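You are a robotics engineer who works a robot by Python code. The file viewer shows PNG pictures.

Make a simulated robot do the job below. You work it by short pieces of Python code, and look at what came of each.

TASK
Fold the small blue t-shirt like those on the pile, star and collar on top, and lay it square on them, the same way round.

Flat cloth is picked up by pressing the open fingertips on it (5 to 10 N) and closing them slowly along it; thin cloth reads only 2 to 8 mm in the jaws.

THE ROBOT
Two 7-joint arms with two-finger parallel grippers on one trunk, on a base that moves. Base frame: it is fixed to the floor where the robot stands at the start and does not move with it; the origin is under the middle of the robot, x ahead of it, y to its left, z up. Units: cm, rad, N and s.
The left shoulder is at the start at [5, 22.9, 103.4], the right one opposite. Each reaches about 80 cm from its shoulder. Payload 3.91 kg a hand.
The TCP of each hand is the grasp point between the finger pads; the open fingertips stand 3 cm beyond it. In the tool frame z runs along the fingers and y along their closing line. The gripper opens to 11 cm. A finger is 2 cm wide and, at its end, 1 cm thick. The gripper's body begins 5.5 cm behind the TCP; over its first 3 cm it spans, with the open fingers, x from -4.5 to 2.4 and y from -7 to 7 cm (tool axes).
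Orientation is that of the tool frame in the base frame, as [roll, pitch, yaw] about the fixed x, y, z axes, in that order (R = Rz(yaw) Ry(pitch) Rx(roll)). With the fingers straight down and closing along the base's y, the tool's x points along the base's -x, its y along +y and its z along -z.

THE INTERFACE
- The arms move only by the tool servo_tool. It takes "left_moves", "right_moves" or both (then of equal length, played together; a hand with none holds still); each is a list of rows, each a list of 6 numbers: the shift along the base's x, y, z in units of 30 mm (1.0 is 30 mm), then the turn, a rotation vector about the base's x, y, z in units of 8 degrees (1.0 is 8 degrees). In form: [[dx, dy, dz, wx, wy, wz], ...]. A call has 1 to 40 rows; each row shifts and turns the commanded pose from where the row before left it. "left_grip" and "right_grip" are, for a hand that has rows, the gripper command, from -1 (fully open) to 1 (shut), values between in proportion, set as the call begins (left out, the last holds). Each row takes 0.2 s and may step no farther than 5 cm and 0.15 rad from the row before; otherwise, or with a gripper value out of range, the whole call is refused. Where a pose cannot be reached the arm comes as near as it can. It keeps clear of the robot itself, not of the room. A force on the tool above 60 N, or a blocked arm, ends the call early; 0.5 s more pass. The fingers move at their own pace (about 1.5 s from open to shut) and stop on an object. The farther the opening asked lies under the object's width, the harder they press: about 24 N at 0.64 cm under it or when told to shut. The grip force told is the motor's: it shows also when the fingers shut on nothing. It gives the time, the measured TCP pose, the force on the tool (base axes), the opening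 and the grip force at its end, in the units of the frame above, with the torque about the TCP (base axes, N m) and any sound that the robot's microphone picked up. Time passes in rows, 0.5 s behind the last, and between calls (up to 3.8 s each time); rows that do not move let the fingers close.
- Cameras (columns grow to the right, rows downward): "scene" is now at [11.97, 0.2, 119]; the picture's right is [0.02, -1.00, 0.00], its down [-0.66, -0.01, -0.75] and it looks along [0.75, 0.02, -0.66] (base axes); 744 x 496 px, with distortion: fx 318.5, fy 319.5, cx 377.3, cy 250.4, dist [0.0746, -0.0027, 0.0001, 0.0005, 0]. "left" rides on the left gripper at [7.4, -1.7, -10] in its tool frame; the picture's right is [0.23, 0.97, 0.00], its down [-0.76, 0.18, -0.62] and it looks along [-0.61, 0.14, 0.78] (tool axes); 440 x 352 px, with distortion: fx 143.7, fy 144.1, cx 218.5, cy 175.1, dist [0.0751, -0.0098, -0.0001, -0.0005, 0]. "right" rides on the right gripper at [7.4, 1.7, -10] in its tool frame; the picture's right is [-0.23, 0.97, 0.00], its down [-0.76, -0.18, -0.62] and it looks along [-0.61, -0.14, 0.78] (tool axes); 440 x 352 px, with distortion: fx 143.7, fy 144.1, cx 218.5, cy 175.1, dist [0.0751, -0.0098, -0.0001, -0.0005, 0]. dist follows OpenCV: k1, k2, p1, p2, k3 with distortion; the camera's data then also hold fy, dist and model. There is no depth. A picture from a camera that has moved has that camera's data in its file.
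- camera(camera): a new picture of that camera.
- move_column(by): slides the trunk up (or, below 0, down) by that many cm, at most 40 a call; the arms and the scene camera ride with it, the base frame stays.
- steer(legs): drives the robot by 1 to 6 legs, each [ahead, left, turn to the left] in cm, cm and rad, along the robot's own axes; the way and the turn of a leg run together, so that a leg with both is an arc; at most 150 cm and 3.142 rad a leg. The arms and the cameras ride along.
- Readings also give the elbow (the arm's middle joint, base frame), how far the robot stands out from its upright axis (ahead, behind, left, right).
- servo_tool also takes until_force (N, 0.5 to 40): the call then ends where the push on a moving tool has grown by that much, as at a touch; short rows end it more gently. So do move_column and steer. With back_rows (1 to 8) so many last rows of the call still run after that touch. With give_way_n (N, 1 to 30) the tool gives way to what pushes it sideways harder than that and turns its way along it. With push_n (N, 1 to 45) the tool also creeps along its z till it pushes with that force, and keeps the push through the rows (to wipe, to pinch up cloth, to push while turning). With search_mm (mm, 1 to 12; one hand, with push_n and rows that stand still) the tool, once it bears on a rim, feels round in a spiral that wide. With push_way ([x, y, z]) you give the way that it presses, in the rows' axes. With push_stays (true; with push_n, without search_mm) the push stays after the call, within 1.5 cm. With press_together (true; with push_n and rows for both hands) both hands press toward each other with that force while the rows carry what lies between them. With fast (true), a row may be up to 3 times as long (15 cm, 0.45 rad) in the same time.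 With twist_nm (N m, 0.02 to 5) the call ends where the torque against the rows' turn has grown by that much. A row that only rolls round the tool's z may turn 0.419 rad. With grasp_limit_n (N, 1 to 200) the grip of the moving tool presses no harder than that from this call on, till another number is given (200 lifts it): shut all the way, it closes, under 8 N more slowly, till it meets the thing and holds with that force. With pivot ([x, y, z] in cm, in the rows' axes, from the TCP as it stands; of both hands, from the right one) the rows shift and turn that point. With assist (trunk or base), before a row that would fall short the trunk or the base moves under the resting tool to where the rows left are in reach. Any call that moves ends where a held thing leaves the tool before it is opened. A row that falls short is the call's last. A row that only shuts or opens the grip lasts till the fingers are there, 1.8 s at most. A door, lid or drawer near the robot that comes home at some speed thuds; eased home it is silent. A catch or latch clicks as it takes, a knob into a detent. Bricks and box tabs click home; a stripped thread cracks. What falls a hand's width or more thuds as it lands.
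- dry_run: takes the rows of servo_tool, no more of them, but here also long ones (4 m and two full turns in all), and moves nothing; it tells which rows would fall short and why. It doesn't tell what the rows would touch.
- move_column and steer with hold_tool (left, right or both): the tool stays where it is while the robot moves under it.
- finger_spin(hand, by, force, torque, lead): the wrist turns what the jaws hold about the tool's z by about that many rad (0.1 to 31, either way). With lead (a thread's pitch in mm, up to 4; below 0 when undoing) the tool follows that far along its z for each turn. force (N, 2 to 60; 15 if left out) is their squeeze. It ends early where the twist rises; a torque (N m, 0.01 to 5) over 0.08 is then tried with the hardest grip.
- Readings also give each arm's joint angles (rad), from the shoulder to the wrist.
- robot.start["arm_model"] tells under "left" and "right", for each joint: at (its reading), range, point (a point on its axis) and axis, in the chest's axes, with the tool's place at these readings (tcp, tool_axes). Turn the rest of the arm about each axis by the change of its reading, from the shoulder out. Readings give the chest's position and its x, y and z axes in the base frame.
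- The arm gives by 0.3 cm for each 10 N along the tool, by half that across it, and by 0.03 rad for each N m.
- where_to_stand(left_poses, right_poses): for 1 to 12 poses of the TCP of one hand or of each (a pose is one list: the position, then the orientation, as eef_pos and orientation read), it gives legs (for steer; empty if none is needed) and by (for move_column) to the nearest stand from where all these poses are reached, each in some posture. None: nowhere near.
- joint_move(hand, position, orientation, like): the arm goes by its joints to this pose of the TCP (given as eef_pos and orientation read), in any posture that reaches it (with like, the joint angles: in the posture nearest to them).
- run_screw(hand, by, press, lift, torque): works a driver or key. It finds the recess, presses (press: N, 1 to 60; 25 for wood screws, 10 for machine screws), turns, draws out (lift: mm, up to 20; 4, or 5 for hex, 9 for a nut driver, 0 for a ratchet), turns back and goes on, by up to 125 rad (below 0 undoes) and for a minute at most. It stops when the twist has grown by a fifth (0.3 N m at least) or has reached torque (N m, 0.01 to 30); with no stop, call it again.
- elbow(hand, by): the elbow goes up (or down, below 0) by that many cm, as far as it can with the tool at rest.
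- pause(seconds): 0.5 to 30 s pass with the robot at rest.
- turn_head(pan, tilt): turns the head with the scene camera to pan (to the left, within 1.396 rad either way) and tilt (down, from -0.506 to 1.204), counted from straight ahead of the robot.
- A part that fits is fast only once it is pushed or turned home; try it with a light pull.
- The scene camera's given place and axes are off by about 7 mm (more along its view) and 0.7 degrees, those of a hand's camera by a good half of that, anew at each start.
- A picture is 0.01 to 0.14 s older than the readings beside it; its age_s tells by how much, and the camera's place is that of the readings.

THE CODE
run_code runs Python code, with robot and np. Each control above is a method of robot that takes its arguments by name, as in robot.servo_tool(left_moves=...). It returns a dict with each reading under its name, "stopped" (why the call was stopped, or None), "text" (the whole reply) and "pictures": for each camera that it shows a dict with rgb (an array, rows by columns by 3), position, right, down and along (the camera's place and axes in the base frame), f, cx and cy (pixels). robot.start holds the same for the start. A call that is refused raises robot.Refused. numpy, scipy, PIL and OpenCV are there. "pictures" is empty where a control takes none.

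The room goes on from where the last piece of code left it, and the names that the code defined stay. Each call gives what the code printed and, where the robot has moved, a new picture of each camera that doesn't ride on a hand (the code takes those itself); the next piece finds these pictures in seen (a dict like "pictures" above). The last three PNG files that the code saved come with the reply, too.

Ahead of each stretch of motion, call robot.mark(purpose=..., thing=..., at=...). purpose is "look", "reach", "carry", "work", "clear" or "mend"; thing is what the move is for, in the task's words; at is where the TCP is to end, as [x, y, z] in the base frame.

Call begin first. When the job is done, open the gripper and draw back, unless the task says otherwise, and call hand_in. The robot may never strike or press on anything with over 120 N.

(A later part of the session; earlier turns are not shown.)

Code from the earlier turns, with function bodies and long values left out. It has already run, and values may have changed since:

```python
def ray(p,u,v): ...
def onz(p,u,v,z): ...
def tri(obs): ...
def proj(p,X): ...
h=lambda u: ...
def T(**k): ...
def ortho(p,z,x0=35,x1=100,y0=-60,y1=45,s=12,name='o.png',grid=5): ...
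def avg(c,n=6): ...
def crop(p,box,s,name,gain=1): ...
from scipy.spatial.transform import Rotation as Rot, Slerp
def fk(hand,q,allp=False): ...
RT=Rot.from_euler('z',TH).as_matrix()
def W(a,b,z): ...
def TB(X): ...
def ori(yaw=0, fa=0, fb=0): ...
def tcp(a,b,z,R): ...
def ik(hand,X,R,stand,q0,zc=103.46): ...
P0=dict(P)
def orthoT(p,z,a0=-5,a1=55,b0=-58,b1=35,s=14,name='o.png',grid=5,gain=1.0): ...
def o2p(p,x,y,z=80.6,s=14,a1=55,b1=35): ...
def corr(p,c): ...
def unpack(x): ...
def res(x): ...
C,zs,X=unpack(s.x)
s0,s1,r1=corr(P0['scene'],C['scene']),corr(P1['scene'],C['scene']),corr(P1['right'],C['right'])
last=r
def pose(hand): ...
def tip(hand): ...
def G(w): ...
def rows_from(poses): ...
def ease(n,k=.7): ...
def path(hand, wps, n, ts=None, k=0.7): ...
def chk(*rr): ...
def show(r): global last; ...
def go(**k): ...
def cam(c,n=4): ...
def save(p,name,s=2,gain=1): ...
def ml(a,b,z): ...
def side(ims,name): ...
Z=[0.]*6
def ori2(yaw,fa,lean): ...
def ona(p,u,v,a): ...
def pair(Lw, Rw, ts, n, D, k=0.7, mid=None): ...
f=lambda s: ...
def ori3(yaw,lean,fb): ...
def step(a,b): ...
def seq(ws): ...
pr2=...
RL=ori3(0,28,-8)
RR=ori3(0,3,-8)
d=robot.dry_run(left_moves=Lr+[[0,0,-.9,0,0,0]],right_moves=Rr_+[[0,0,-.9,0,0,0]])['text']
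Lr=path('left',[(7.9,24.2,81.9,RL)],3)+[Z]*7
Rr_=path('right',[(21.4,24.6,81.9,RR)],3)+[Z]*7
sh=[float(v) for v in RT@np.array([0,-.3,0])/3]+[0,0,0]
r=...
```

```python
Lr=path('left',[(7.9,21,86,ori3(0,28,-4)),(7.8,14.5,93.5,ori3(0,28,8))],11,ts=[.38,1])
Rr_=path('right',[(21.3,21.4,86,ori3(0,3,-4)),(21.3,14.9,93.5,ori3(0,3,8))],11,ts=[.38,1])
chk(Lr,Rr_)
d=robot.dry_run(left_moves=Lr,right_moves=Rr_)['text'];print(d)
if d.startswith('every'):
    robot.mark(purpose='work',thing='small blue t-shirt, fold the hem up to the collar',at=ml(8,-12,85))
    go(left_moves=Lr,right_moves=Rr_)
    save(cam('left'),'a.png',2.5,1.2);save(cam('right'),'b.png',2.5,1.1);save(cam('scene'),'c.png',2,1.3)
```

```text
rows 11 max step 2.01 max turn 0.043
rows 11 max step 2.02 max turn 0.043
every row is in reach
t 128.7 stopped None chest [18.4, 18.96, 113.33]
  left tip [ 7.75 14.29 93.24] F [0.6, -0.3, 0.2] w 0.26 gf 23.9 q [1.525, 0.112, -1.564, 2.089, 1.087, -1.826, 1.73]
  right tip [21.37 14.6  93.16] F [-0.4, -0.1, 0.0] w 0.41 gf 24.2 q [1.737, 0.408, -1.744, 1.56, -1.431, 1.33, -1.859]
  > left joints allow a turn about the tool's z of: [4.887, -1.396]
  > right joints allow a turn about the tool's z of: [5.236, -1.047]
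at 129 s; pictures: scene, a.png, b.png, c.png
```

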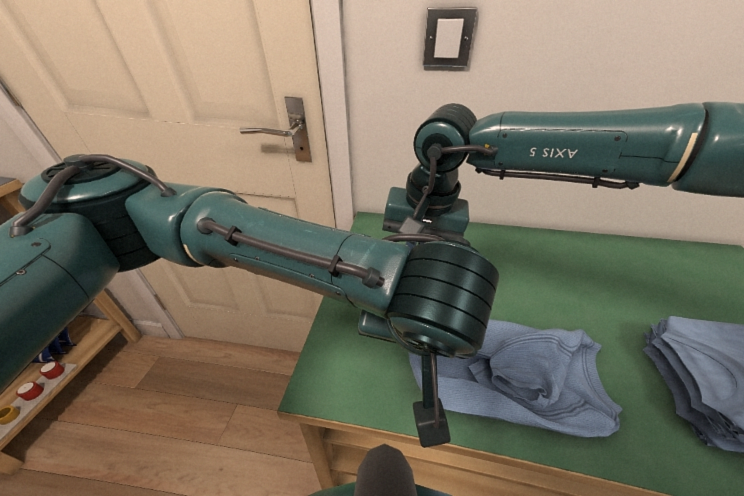

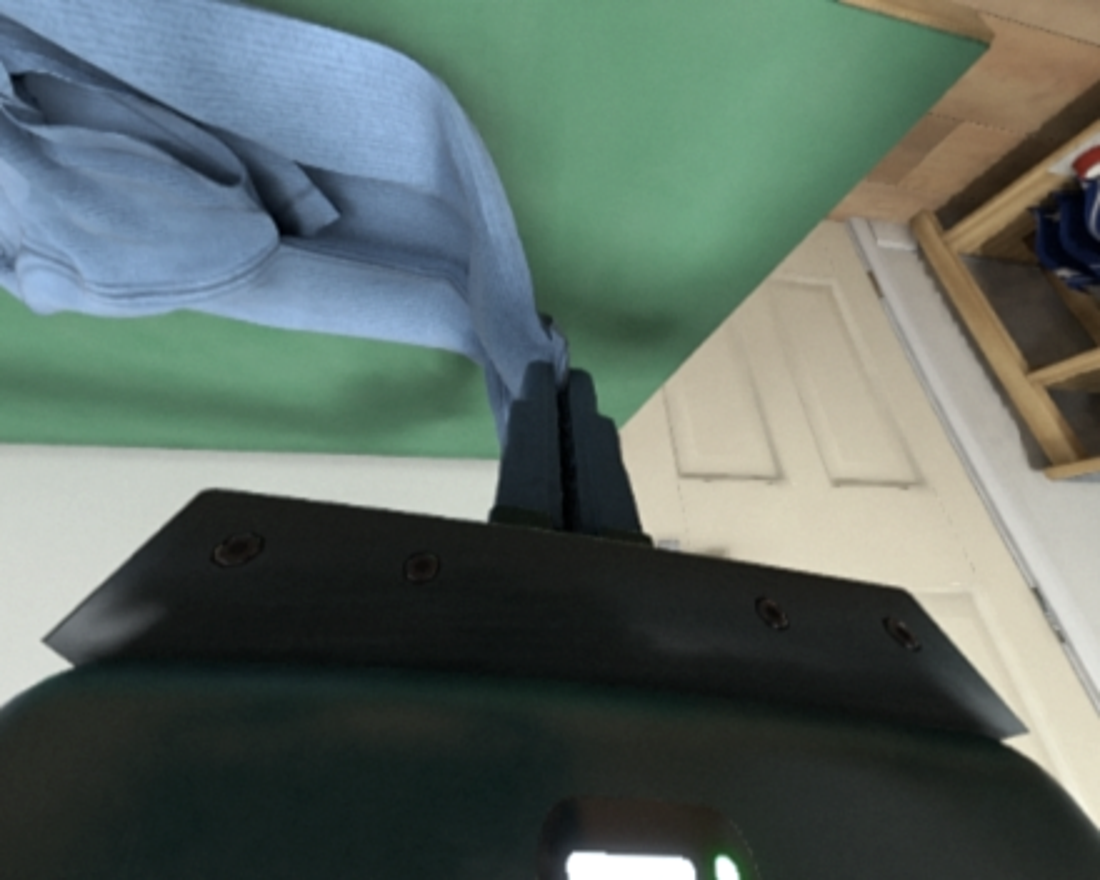

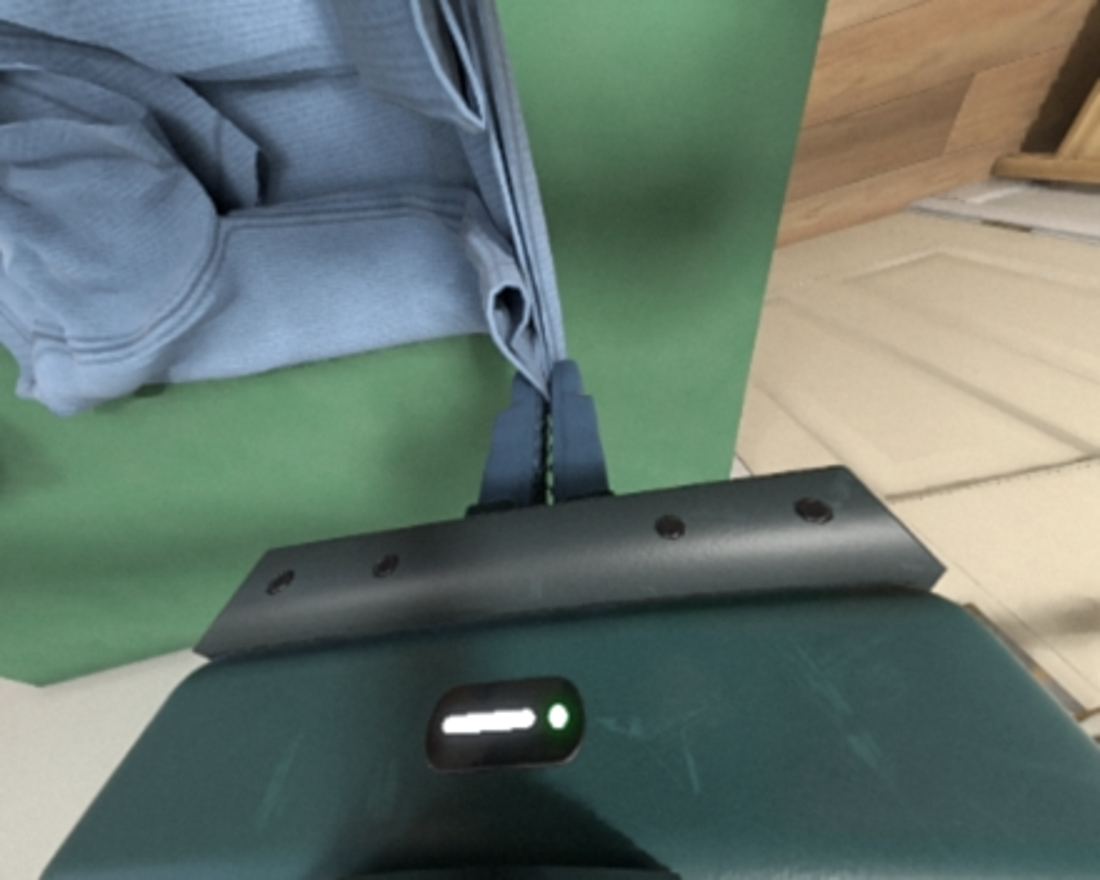

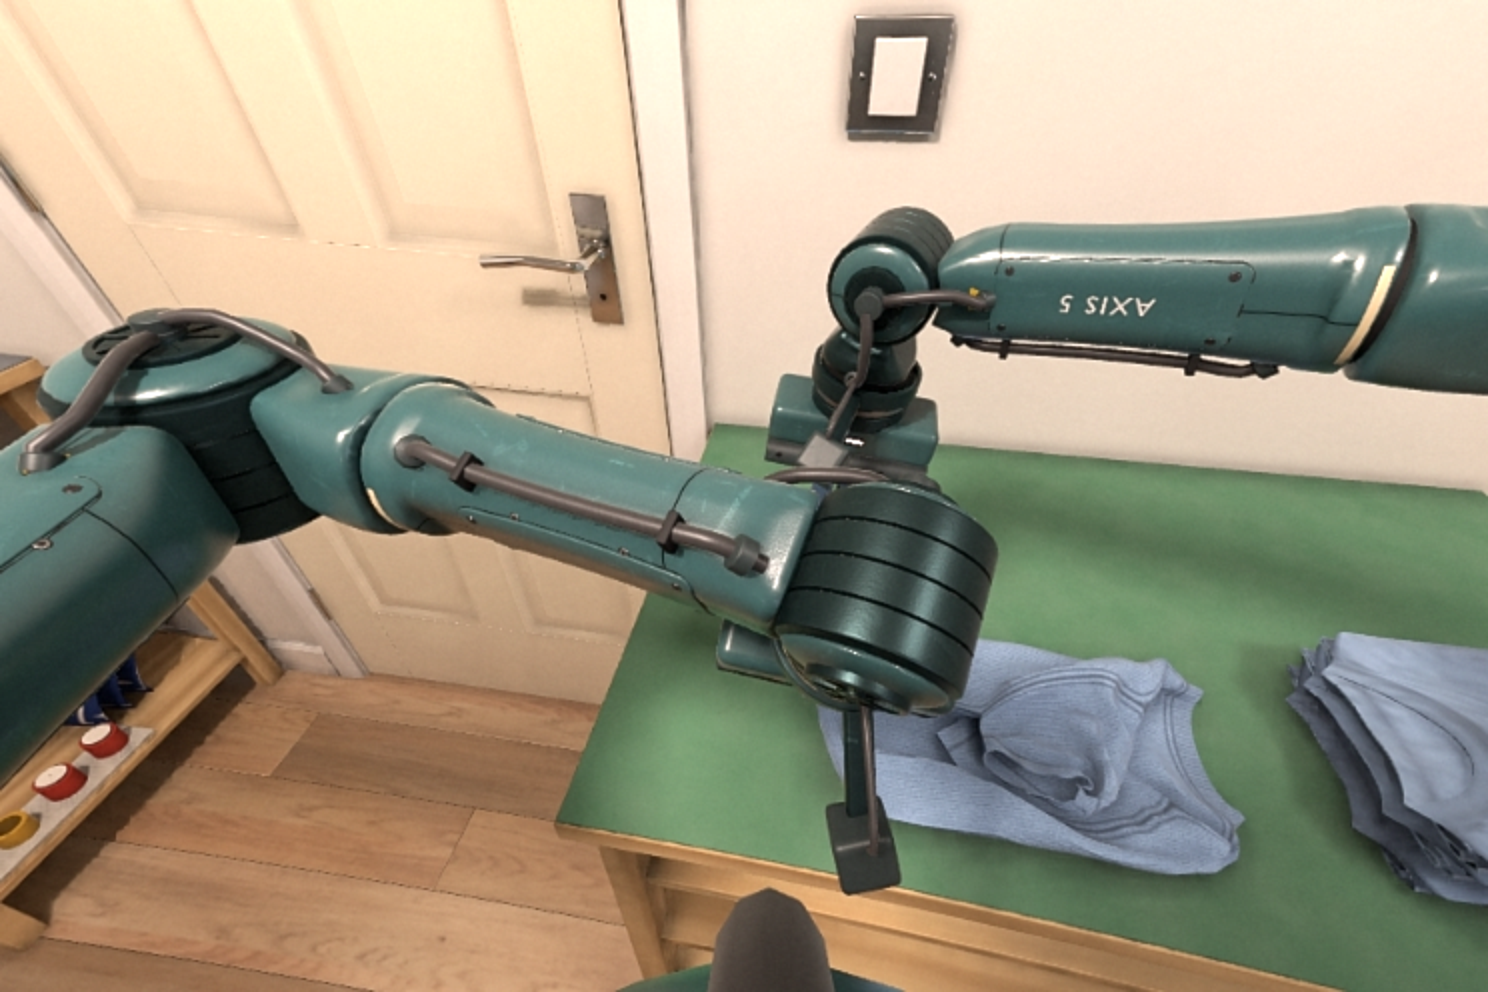

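```python
pR0=corr(P0['right'],C['right'])
print('cabinet foot',TB(onz(pR0,h(105),h(318),0)),TB(onz(pR0,h(2),h(172),0)))
print('wood leg foot',TB(onz(pr2,180/3,538/3,0)))
q_l=np.array(last['left_joint angles']);q_r=np.array(last['right_joint angles'])
for st,zc,b,z in [((-28.9,-8,8.5),113.4,-12,83),((-28.9,-8,8.5),113.4,4,81),((-28.9,-36,8.5),113.4,-44,88),((-28.9,-36,8.5),123.4,-44,88)]:
    for fb in ((20,30) if b!=4 else (-8,)):
        Ra=ori3(0,28,fb);Rb=ori3(0,3,fb)
        a=ik('left',tcp(8,b,z,Ra),Ra,st,q_l,zc);c=ik('right',tcp(21.3,b,z,Rb),Rb,st,q_r,zc)
        print(st,zc,b,fb,'L',a[0],round(a[1],2),a[2],'R',c[0],round(c[1],2),c[2])
```

```text
cabinet foot [  48.15 -161.67    0.  ] [  -2.34 -150.55    0.  ]
wood leg foot [-145.74  -69.05    0.  ]
(-28.9, -8, 8.5) 113.4 -12 20 L [ 1.38 -0.25 -1.83  1.67  0.96 -1.81  1.71] 0.0 [  2.71  10.35 107.36] R [ 1.51  0.72 -1.8   1.71 -1.54  0.98 -2.03] 0.0 [  6.45 -45.11 111.45]
(-28.9, -8, 8.5) 113.4 -12 30 L [ 1.37 -0.35 -1.87  1.53  0.98 -1.92  1.63] 0.0 [  1.93   7.15 107.05] R [ 1.43  0.82 -1.74  1.72 -1.46  0.84 -2.17] 0.0 [  4.72 -47.58 109.8 ]
(-28.9, -8, 8.5) 113.4 4 -8 L [ 1.27  0.65 -1.78  2.26  0.63 -1.3   1.66] 0.0 [ -5.7   36.14 105.28] R [ 1.52 -0.14 -1.9   0.95 -1.52  1.39 -1.9 ] 0.0 [  8.57 -19.4  111.1 ]
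(-28.9, -36, 8.5) 113.4 -44 20 L [ 1.37 -0.35 -1.67  1.57  0.94 -1.95  1.61] 0.0 [  1.99 -20.92 107.4 ] R [ 1.6   0.86 -1.75  1.78 -1.46  1.08 -2.1 ] 0.0 [  4.27 -76.56 113.59]
(-28.9, -36, 8.5) 113.4 -44 30 L [ 1.43 -0.35 -1.74  1.55  1.02 -1.96  1.57] 3.0 [  2.31 -20.85 109.14] R [ 1.51  0.95 -1.7   1.79 -1.36  0.95 -2.24] 0.0 [  2.43 -78.75 112.  ]
(-28.9, -36, 8.5) 123.4 -44 20 L [ 1.16 -0.35 -1.83  1.43  0.75 -1.81  1.61] 0.0 [  0.07 -21.15 111.53] R [ 1.43  0.8  -1.84  1.68 -1.57  0.88 -2.14] 0.0 [  5.02 -75.1  119.53]
(-28.9, -36, 8.5) 123.4 -44 30 L [ 1.01 -0.35 -1.75  1.37  0.54 -1.96  1.41] 2.11 [ -1.91 -21.48 107.91] R [ 1.33  0.88 -1.76  1.67 -1.43  0.77 -2.33] 0.0 [  3.13 -77.23 117.93]
at 129 s; pictures: none, as the robot has not moved
```

```python
def leg(da,db):
    hd=last['robot x, y, heading'][2];v=Rot.from_euler('z',-hd).as_matrix()@RT@np.array([da,db,0]);return [round(float(v[0]),2),round(float(v[1]),2),0.0]
print(leg(0,-20.5))
show(robot.steer(legs=[leg(0,-20.5)]));print(last['robot x, y, heading'],TB(last['chest position']))
save(cam('left'),'a.png',2.5,1.2);save(cam('right'),'b.png',2.5,1.1);ps=cam('scene');orthoT(ps,81,-3,35,-55,15,s=18,name='c.png',gain=1.3)
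```

```text
[-3.04, -20.27, 0.0]
t 131.2 stopped None chest [15.17, -2.08, 113.31]
  left tip [ 7.77 -6.97 93.25] F [0.4, -0.7, -0.1] w 0.26 gf 24.0 q [1.525, 0.112, -1.564, 2.089, 1.086, -1.826, 1.73]
  right tip [21.38 -6.66 93.17] F [-0.2, -0.4, 0.1] w 0.41 gf 24.3 q [1.733, 0.414, -1.742, 1.564, -1.431, 1.326, -1.861]
[15.17, -2.04, -0.008] [-28.68  -9.45 113.31]
at 132 s; pictures: scene, a.png, b.png, c.png
```

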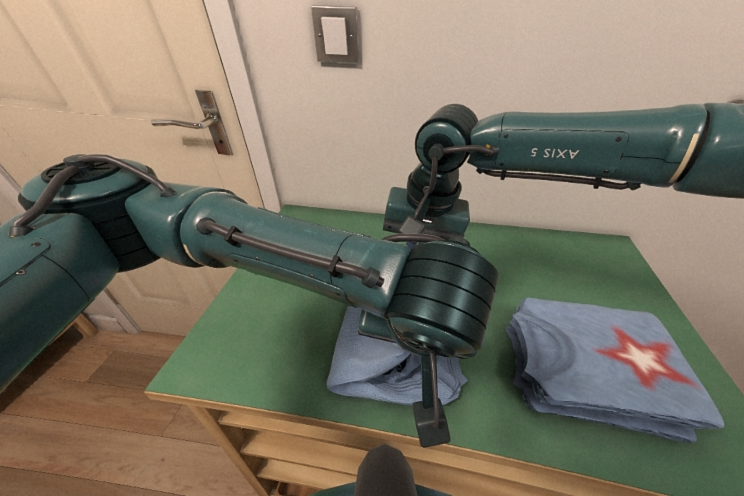

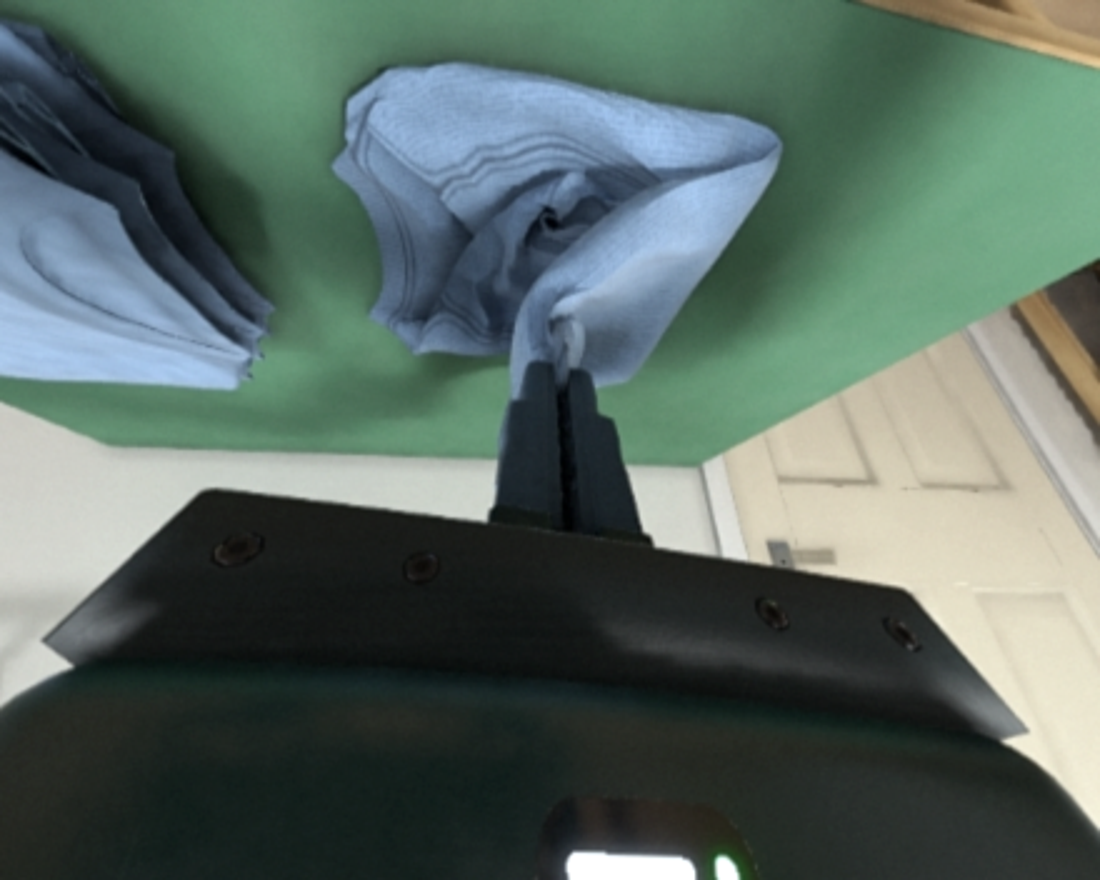

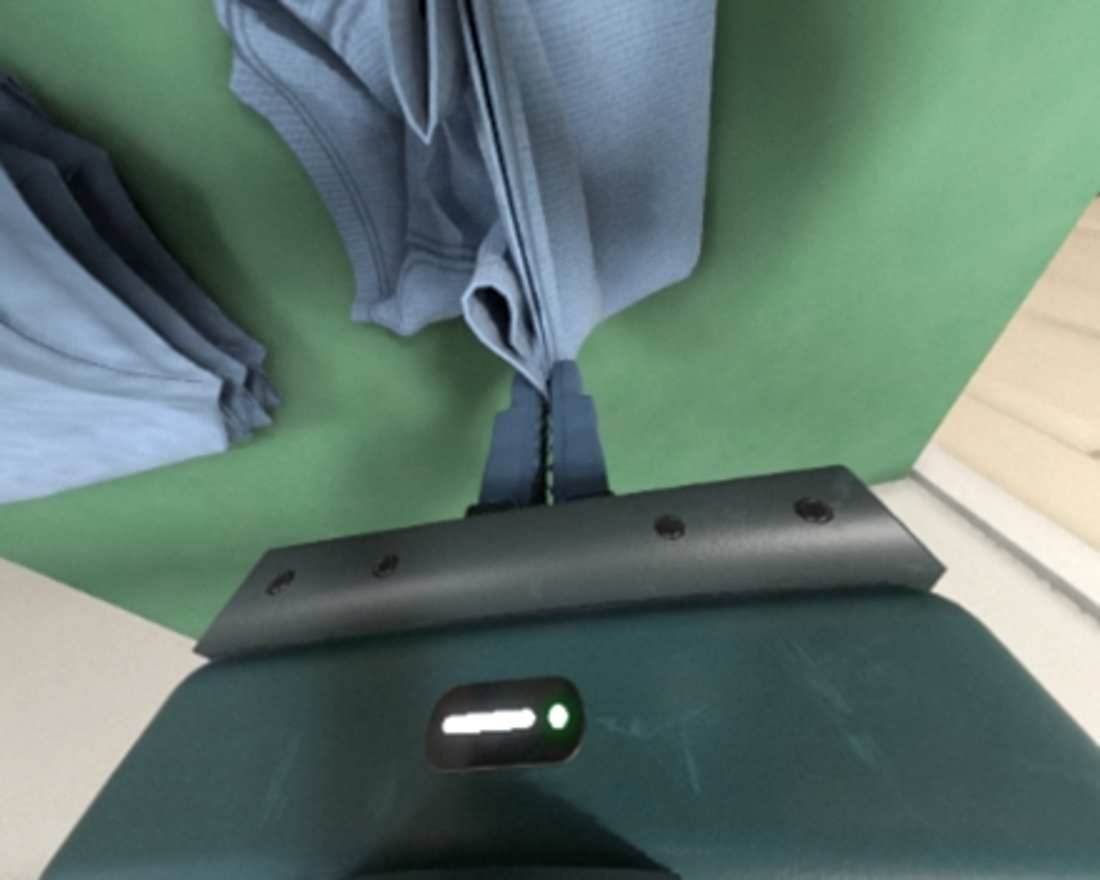

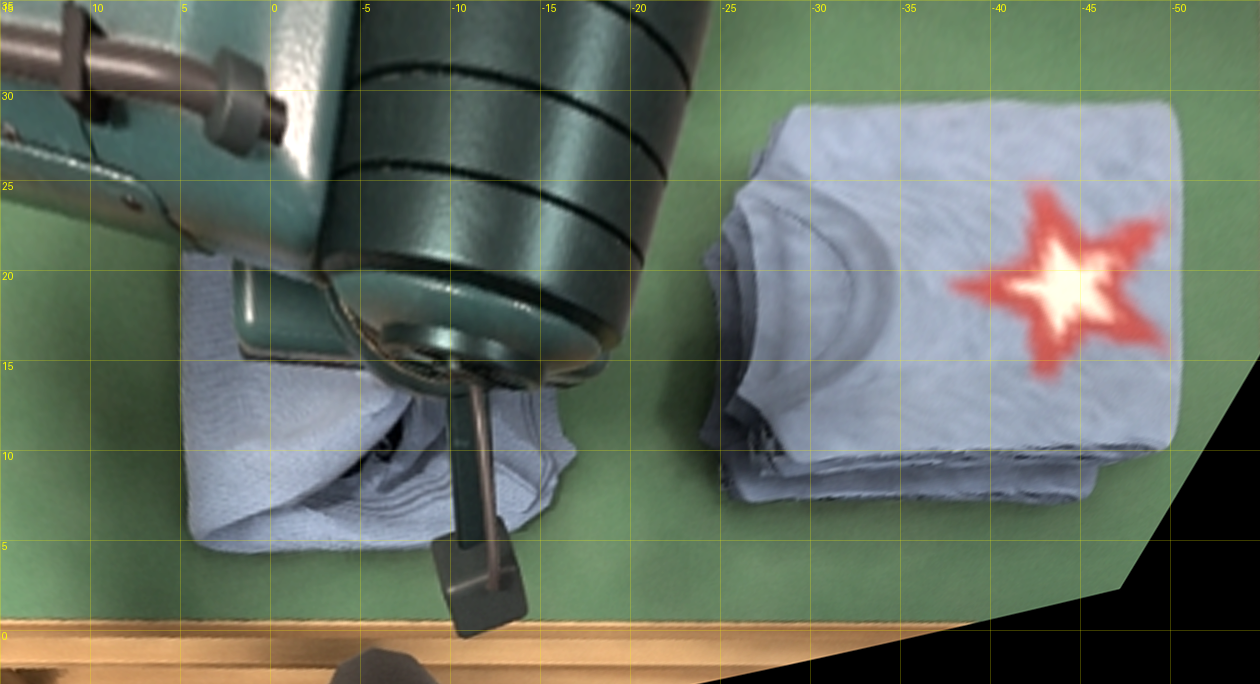

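```python
Lr=path('left',[(7.6,-10.6,88.5,ori3(0,28,19)),(7.5,-12.3,83.5,ori3(0,28,28))],11,ts=[.52,1])
Rr_=path('right',[(21.2,-10.3,88.6,ori3(0,3,20)),(21.1,-12.0,83.8,ori3(0,3,30))],11,ts=[.52,1])
chk(Lr,Rr_)
d=robot.dry_run(left_moves=Lr,right_moves=Rr_)['text'];print(d)
if d.startswith('every'):
    go(left_moves=Lr,right_moves=Rr_)
    save(cam('left'),'a.png',2.5,1.2);save(cam('right'),'b.png',2.5,1.1);ps=cam('scene');orthoT(ps,81.5,-3,35,-55,15,s=18,name='c.png',gain=1.3)
```

```text
rows 11 max step 1.48 max turn 0.047
rows 11 max step 1.47 max turn 0.051
every row is in reach
t 134.1 stopped None chest [15.17, -1.94, 113.28]
  left tip [  7.5  -12.15  83.5 ] F [0.4, -0.1, 0.3] w 0.26 gf 24.0 q [1.548, -0.349, -1.962, 1.634, 1.169, -1.772, 1.759]
  right tip [ 21.12 -11.94  83.75] F [-0.7, -0.4, 0.5] w 0.41 gf 23.9 q [1.431, 0.789, -1.716, 1.735, -1.485, 0.866, -2.115]
  > left joints allow a turn about the tool's z of: [4.712, -1.396]
  > right joints allow a turn about the tool's z of: [5.585, -0.873]
at 134 s; pictures: scene, a.png, b.png, c.png
```

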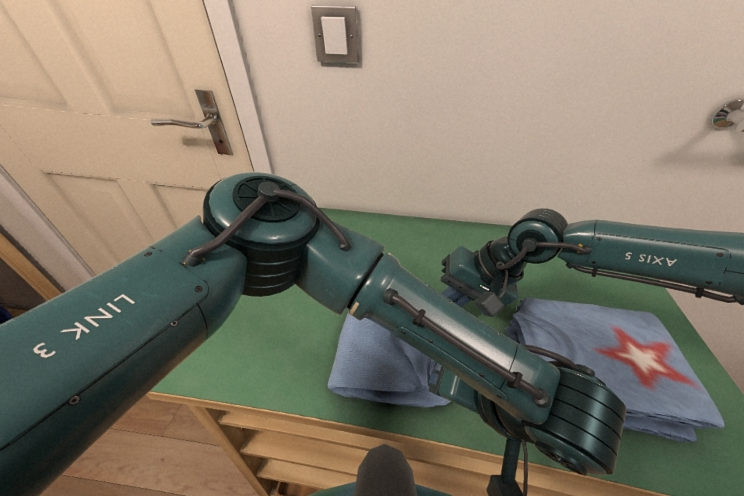

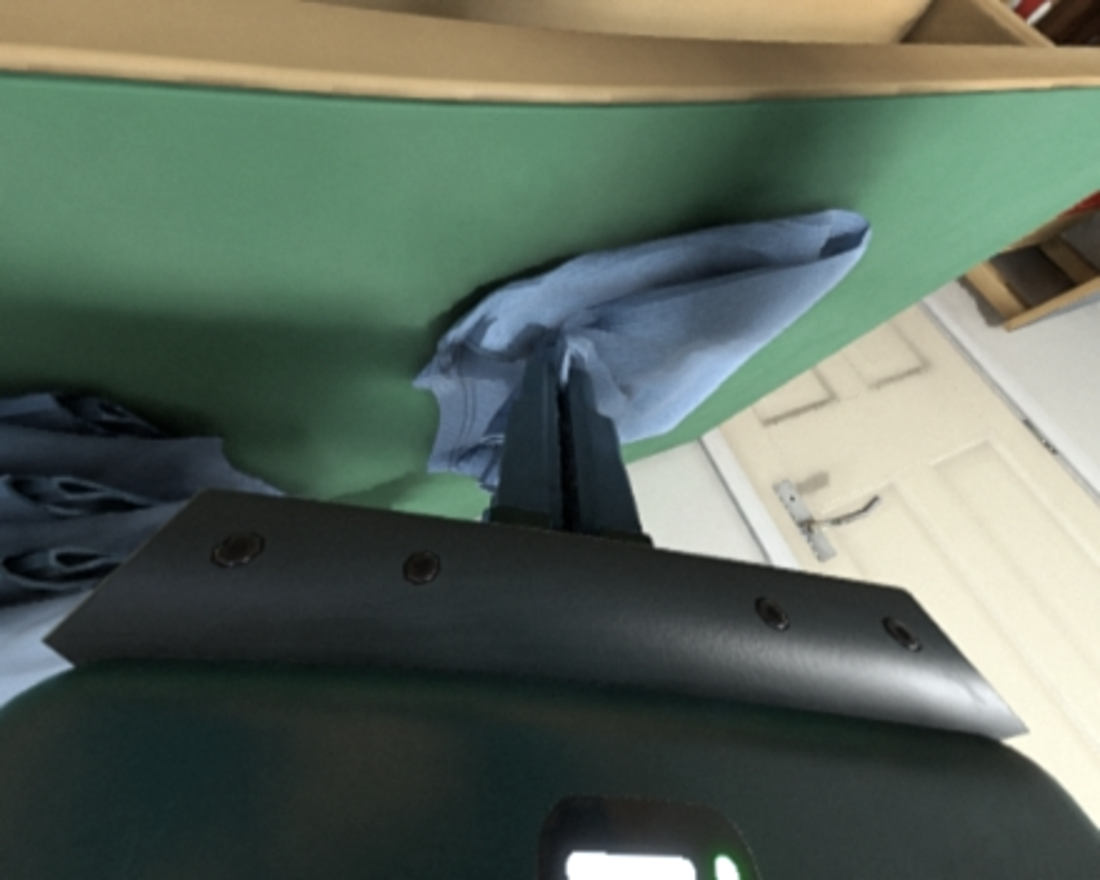

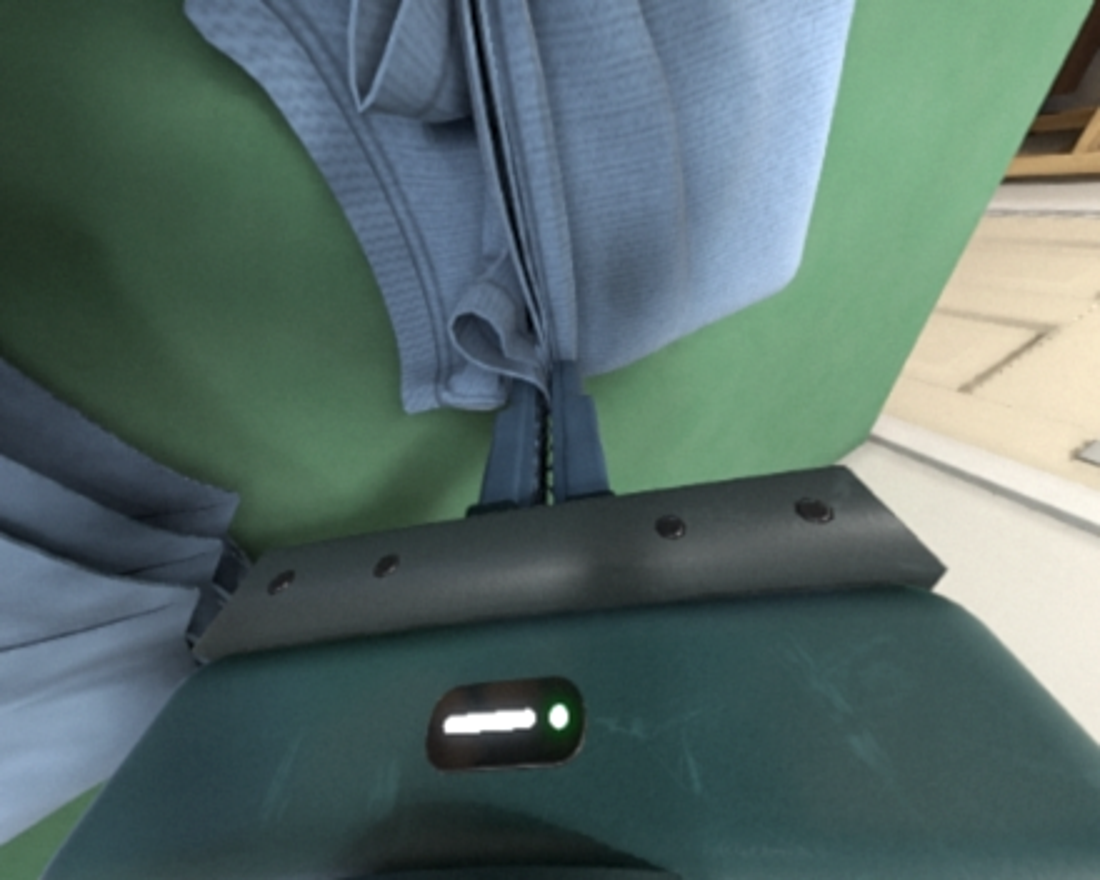

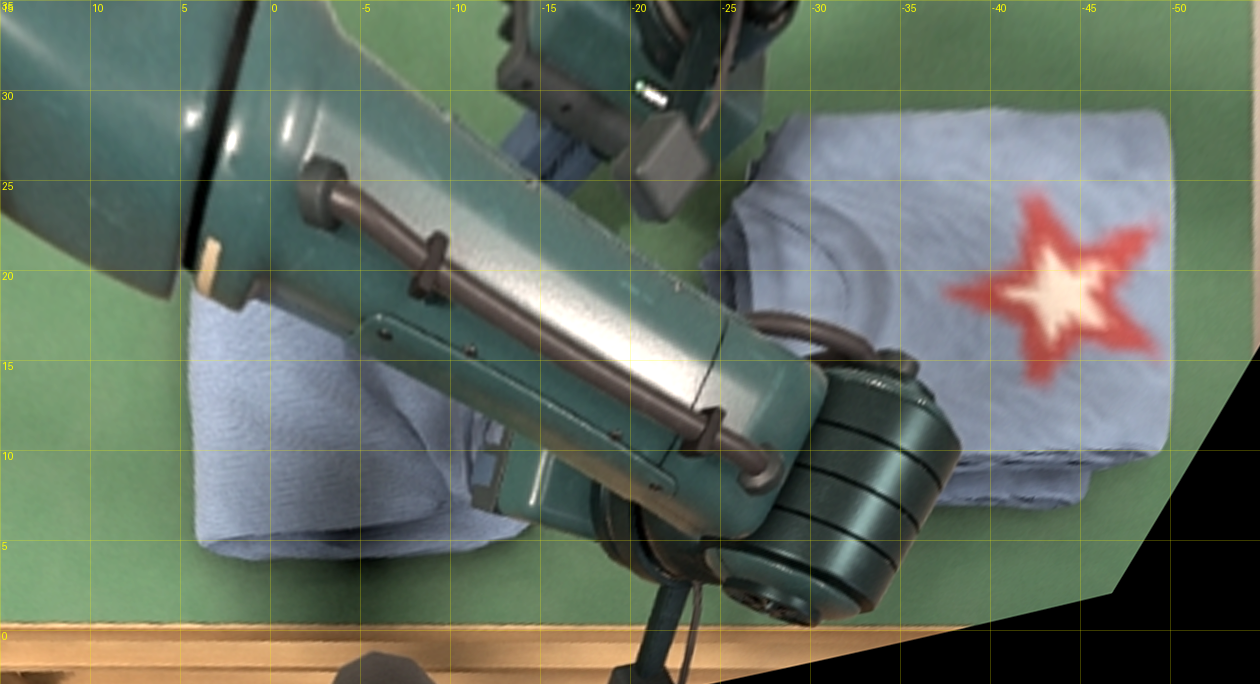

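```python
Lr=[Z]*2+path('left',[(7.0,-13.3,87,ori3(0,28,24)),(6.5,-4,92,ori3(0,28,5)),(7.2,2.8,87,ori3(0,28,-11))],18,ts=[.22,.65,1],k=.5)
Rr_=[Z]*2+path('right',[(21.1,-13.5,87.3,ori3(0,3,27)),(21.3,-4,92,ori3(0,3,5)),(21.1,2.8,87,ori3(0,3,-11))],18,ts=[.22,.65,1],k=.5)
chk(Lr,Rr_)
d=robot.dry_run(left_moves=Lr+[[0,0,-1,0,0,0]]*2,right_moves=Rr_+[[0,0,-1,0,0,0]]*2)['text'];print(d)
if d.startswith('every'):
    robot.mark(purpose='reach',thing='folded t-shirt, corners of the fold',at=ml(7,2.6,83.8))
    go(left_moves=Lr,right_moves=Rr_,left_grip=G(4.8),right_grip=G(4.8),grasp_limit_n=200)
    pl=cam('left');pr=cam('right');save(pl,'a.png',2.5,1.2);save(pr,'b.png',2.5,1.1);ps=cam('scene',8);orthoT(ps,81.5,-3,35,-55,15,s=18,name='c.png',gain=1.3)
```

```text
rows 20 max step 2.36 max turn 0.055
rows 20 max step 2.42 max turn 0.064
every row is in reach
t 139.8 stopped None chest [15.2, -1.93, 113.63]
  left tip [ 7.26  2.73 87.  ] F [0.0, -0.4, 0.4] w 4.78 gf 0.1 q [1.499, 0.695, -1.819, 2.381, 0.803, -1.262, 1.737]
  right tip [21.06  2.89 87.03] F [0.0, 0.0, 0.0] w 4.82 gf 0.0 q [1.621, -0.148, -1.857, 0.977, -1.47, 1.518, -1.881]
  > left joints allow a turn about the tool's z of: [5.411, -2.443]
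  > right joints allow a turn about the tool's z of: [4.887, -1.047]
at 140 s; pictures: scene, a.png, b.png, c.png
```

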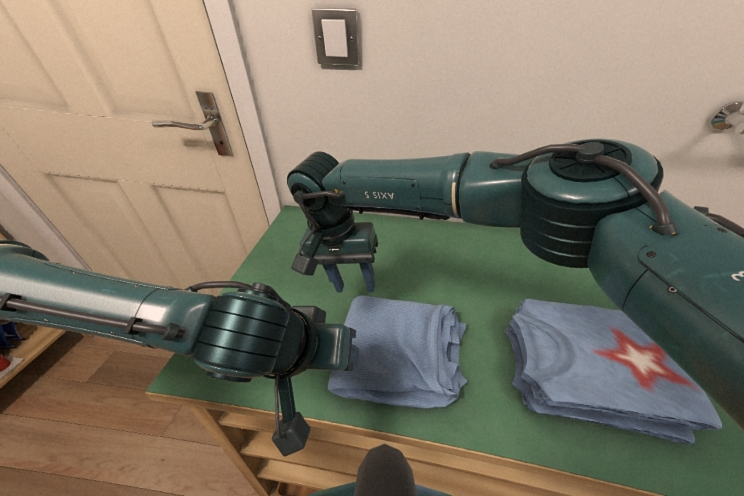

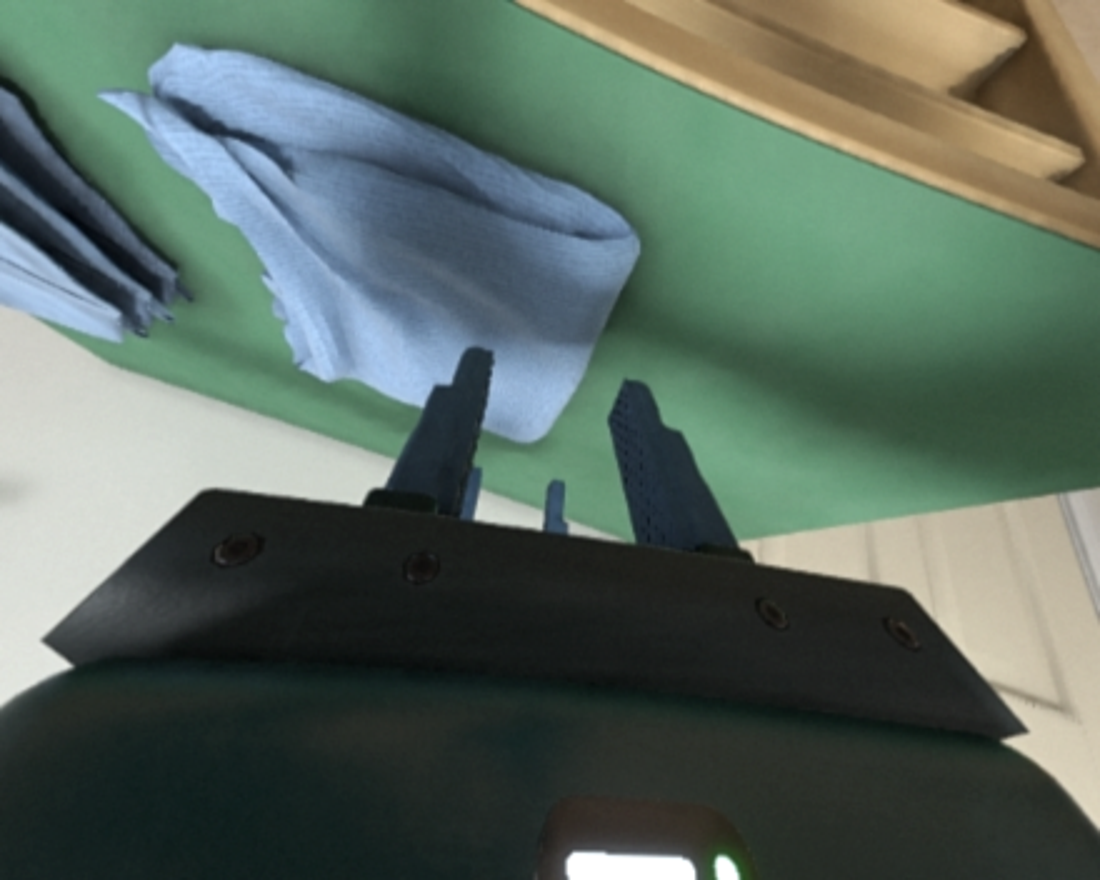

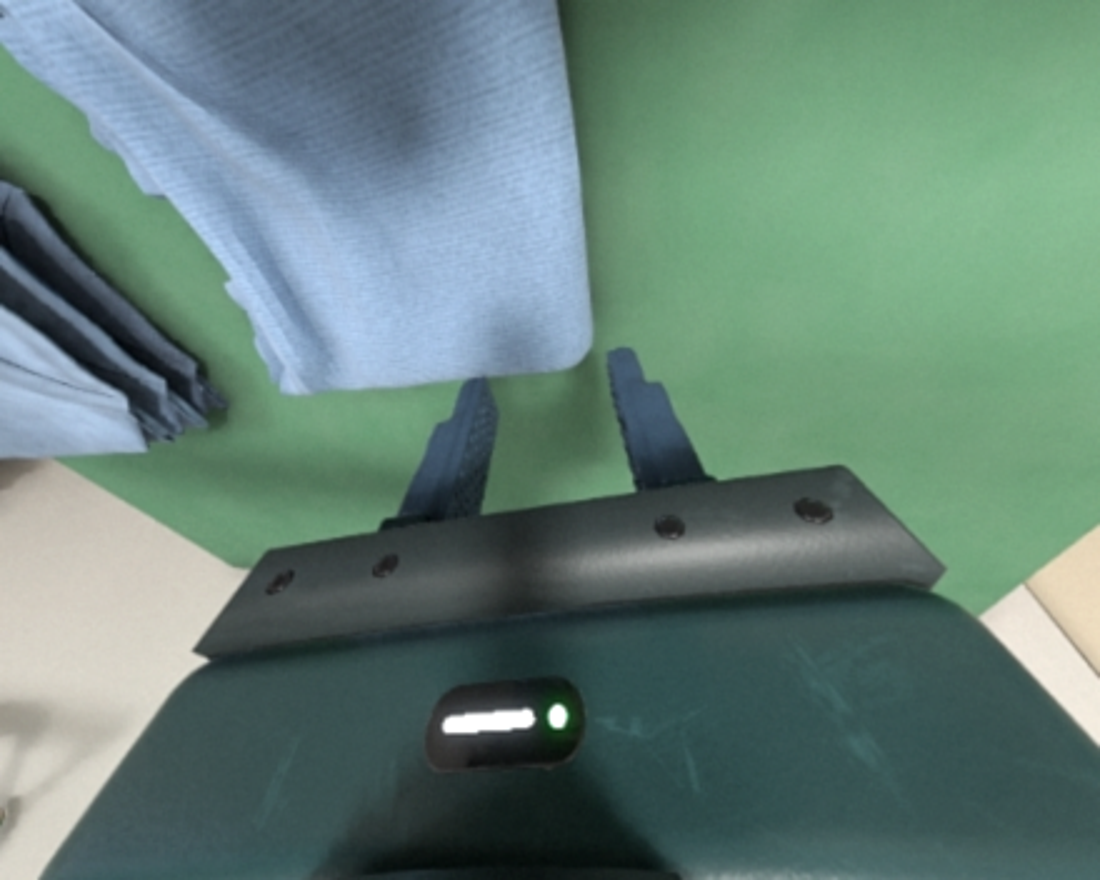

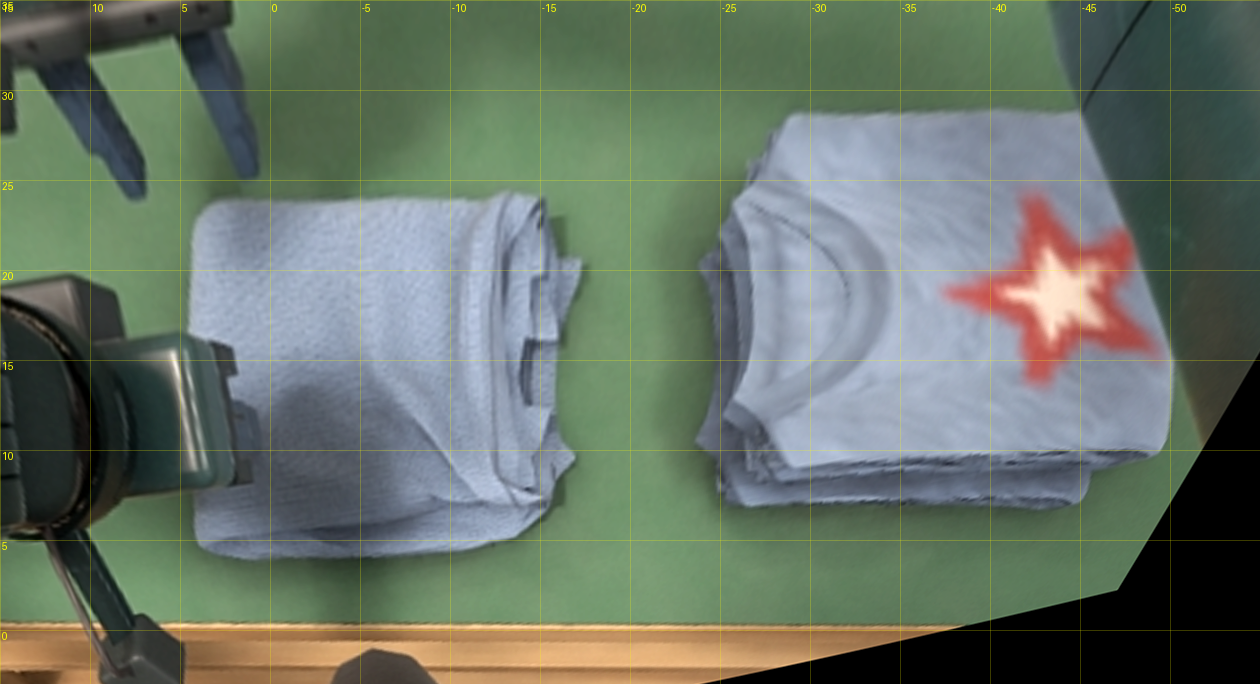

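```python
i1=orthoT(pl,81.2,2,26,-8,10,s=26,name='a.png',grid=2,gain=1.4);i2=orthoT(pr,81.2,2,26,-8,10,s=26,name='a.png',grid=2,gain=1.2);i3=orthoT(ps,81.2,2,26,-8,10,s=26,name='a.png',grid=2,gain=1.4);side([i1,i2,i3],'a.png')
# pile: star and neck points from two stands
def o3(p,x,y,z,s,a1,b1): return proj(p,W(a1-(y+.5)/s,b1-(x+.5)/s,z))
for nm,A,B in [('star near arm',(553,548),(1040,387)),('near leg',(716,510),(1162,358)),('neck far',(157,325),(733,203)),('neck near',(156,580),(724,412)),('shoulder near',(233,663),(790,466))]:
    Xp,e=tri([(s0,*o3(s0,*A,86,26,32,-18)),(ps,*o3(ps,*B,81.5,18,35,15))]);print(nm,TB(Xp),e)
i1=orthoT(ps,85.8,2,30,-52,-20,s=22,name='b.png',grid=2,gain=1.4);i2=orthoT(s0,85.8,2,30,-52,-20,s=22,name='b.png',grid=2,gain=1.4);side([i1,i2],'b.png')
```

```text
star near arm [ 10.24 -38.95  86.54] [np.float64(0.14), np.float64(0.14)]
near leg [ 11.7  -45.09  86.52] [np.float64(0.09), np.float64(0.09)]
neck far [ 20.32 -24.29  85.45] [np.float64(0.03), np.float64(0.03)]
neck near [  9.03 -23.6   86.48] [np.float64(0.17), np.float64(0.17)]
shoulder near [  6.73 -27.06  85.78] [np.float64(0.04), np.float64(0.04)]
at 140 s; pictures: a.png, b.png
```

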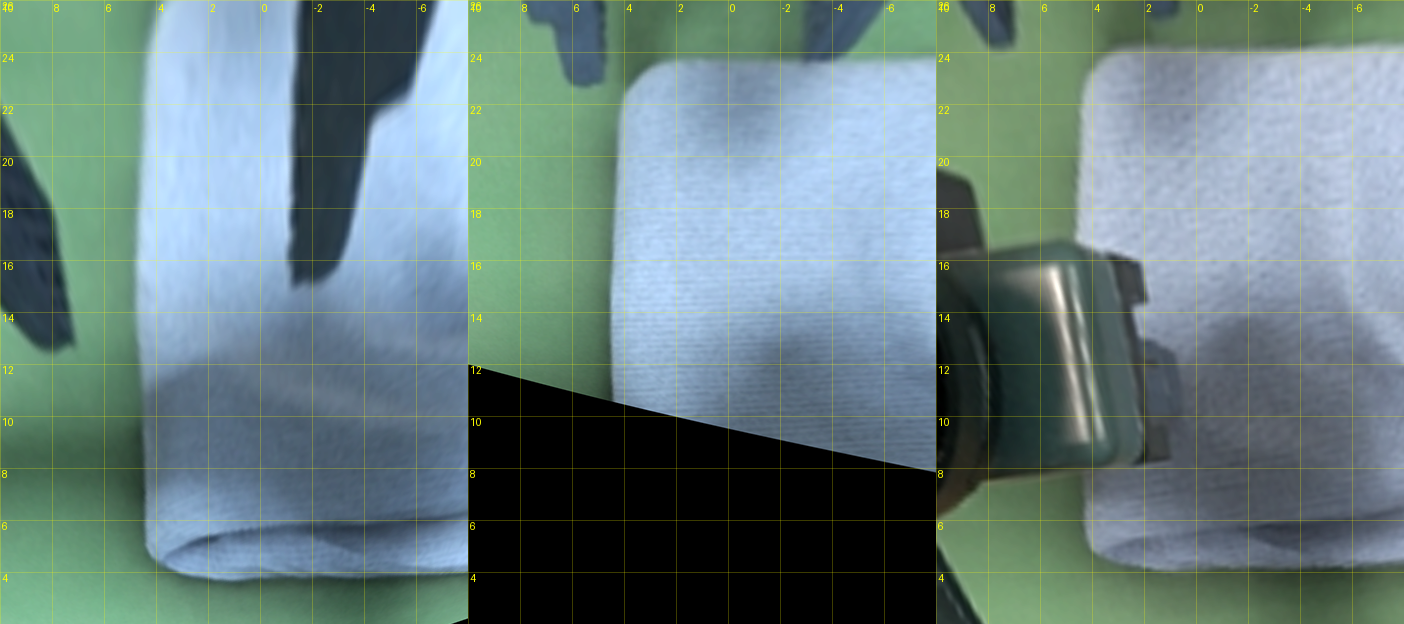

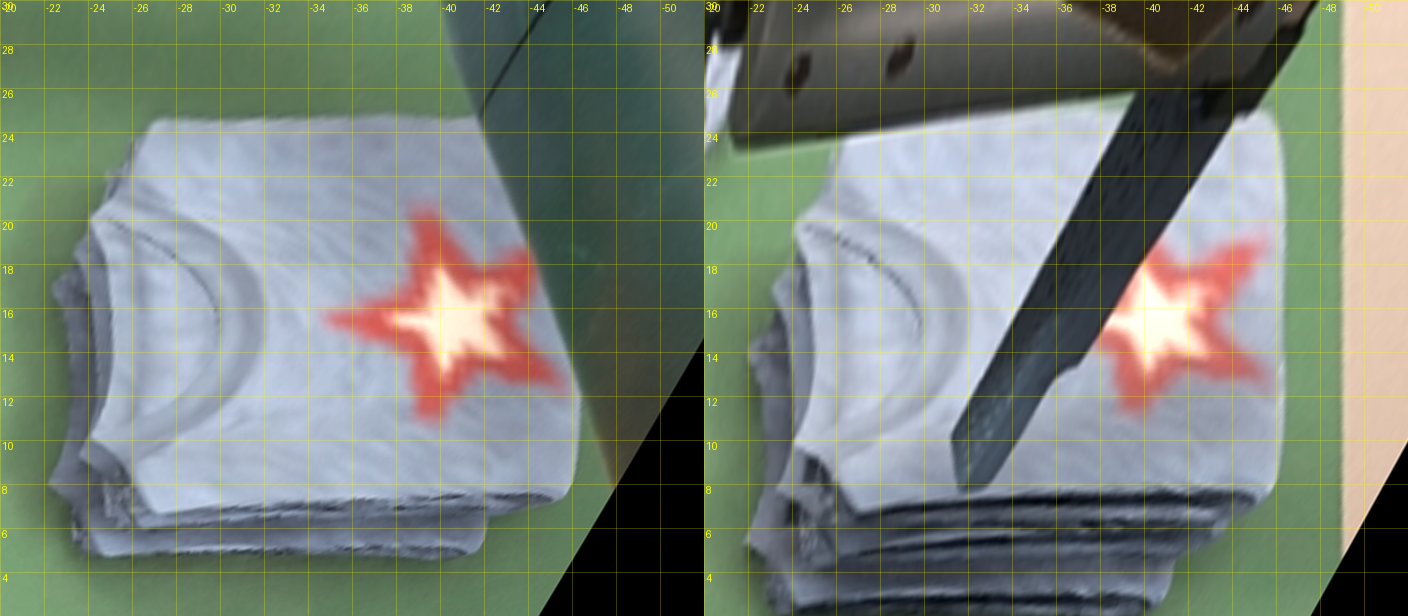

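```python
RL=ori3(0,28,-12);RR=ori3(0,3,-12)
Lr=path('left',[(7.2,2.85,82.3,RL)],5)+[Z]*7
Rr_=path('right',[(20.9,2.8,82.3,RR)],5)+[Z]*7
r=go(left_moves=Lr,right_moves=Rr_,left_grip=G(4.1),right_grip=G(4.1),push_n=7,push_way=[0,0,-1]);print(r['left_torque'],r['right_torque'])
crop(cam('left'),(130,90,310,230),6,'a.png',1.5);crop(cam('right'),(130,90,310,230),6,'b.png',1.1)
```

```text
t 142.4 stopped None chest [15.12, -1.92, 113.67]
  left tip [ 7.21  2.84 80.97] F [0.2, 0.1, 7.5] w 4.08 gf 0.1 q [1.337, 0.696, -1.895, 2.3, 0.581, -1.18, 1.745]
  right tip [20.91  2.78 80.94] F [-0.5, -0.9, 7.1] w 4.1 gf 0.1 q [1.504, -0.201, -1.925, 0.887, -1.527, 1.449, -1.904]
  > left joints allow a turn about the tool's z of: [5.411, -2.618]
  > right joints allow a turn about the tool's z of: [4.887, -1.047]
[0.21, -0.02, 0.05] [0.03, 0.02, 0.02]
at 142 s; pictures: scene, a.png, b.png
```

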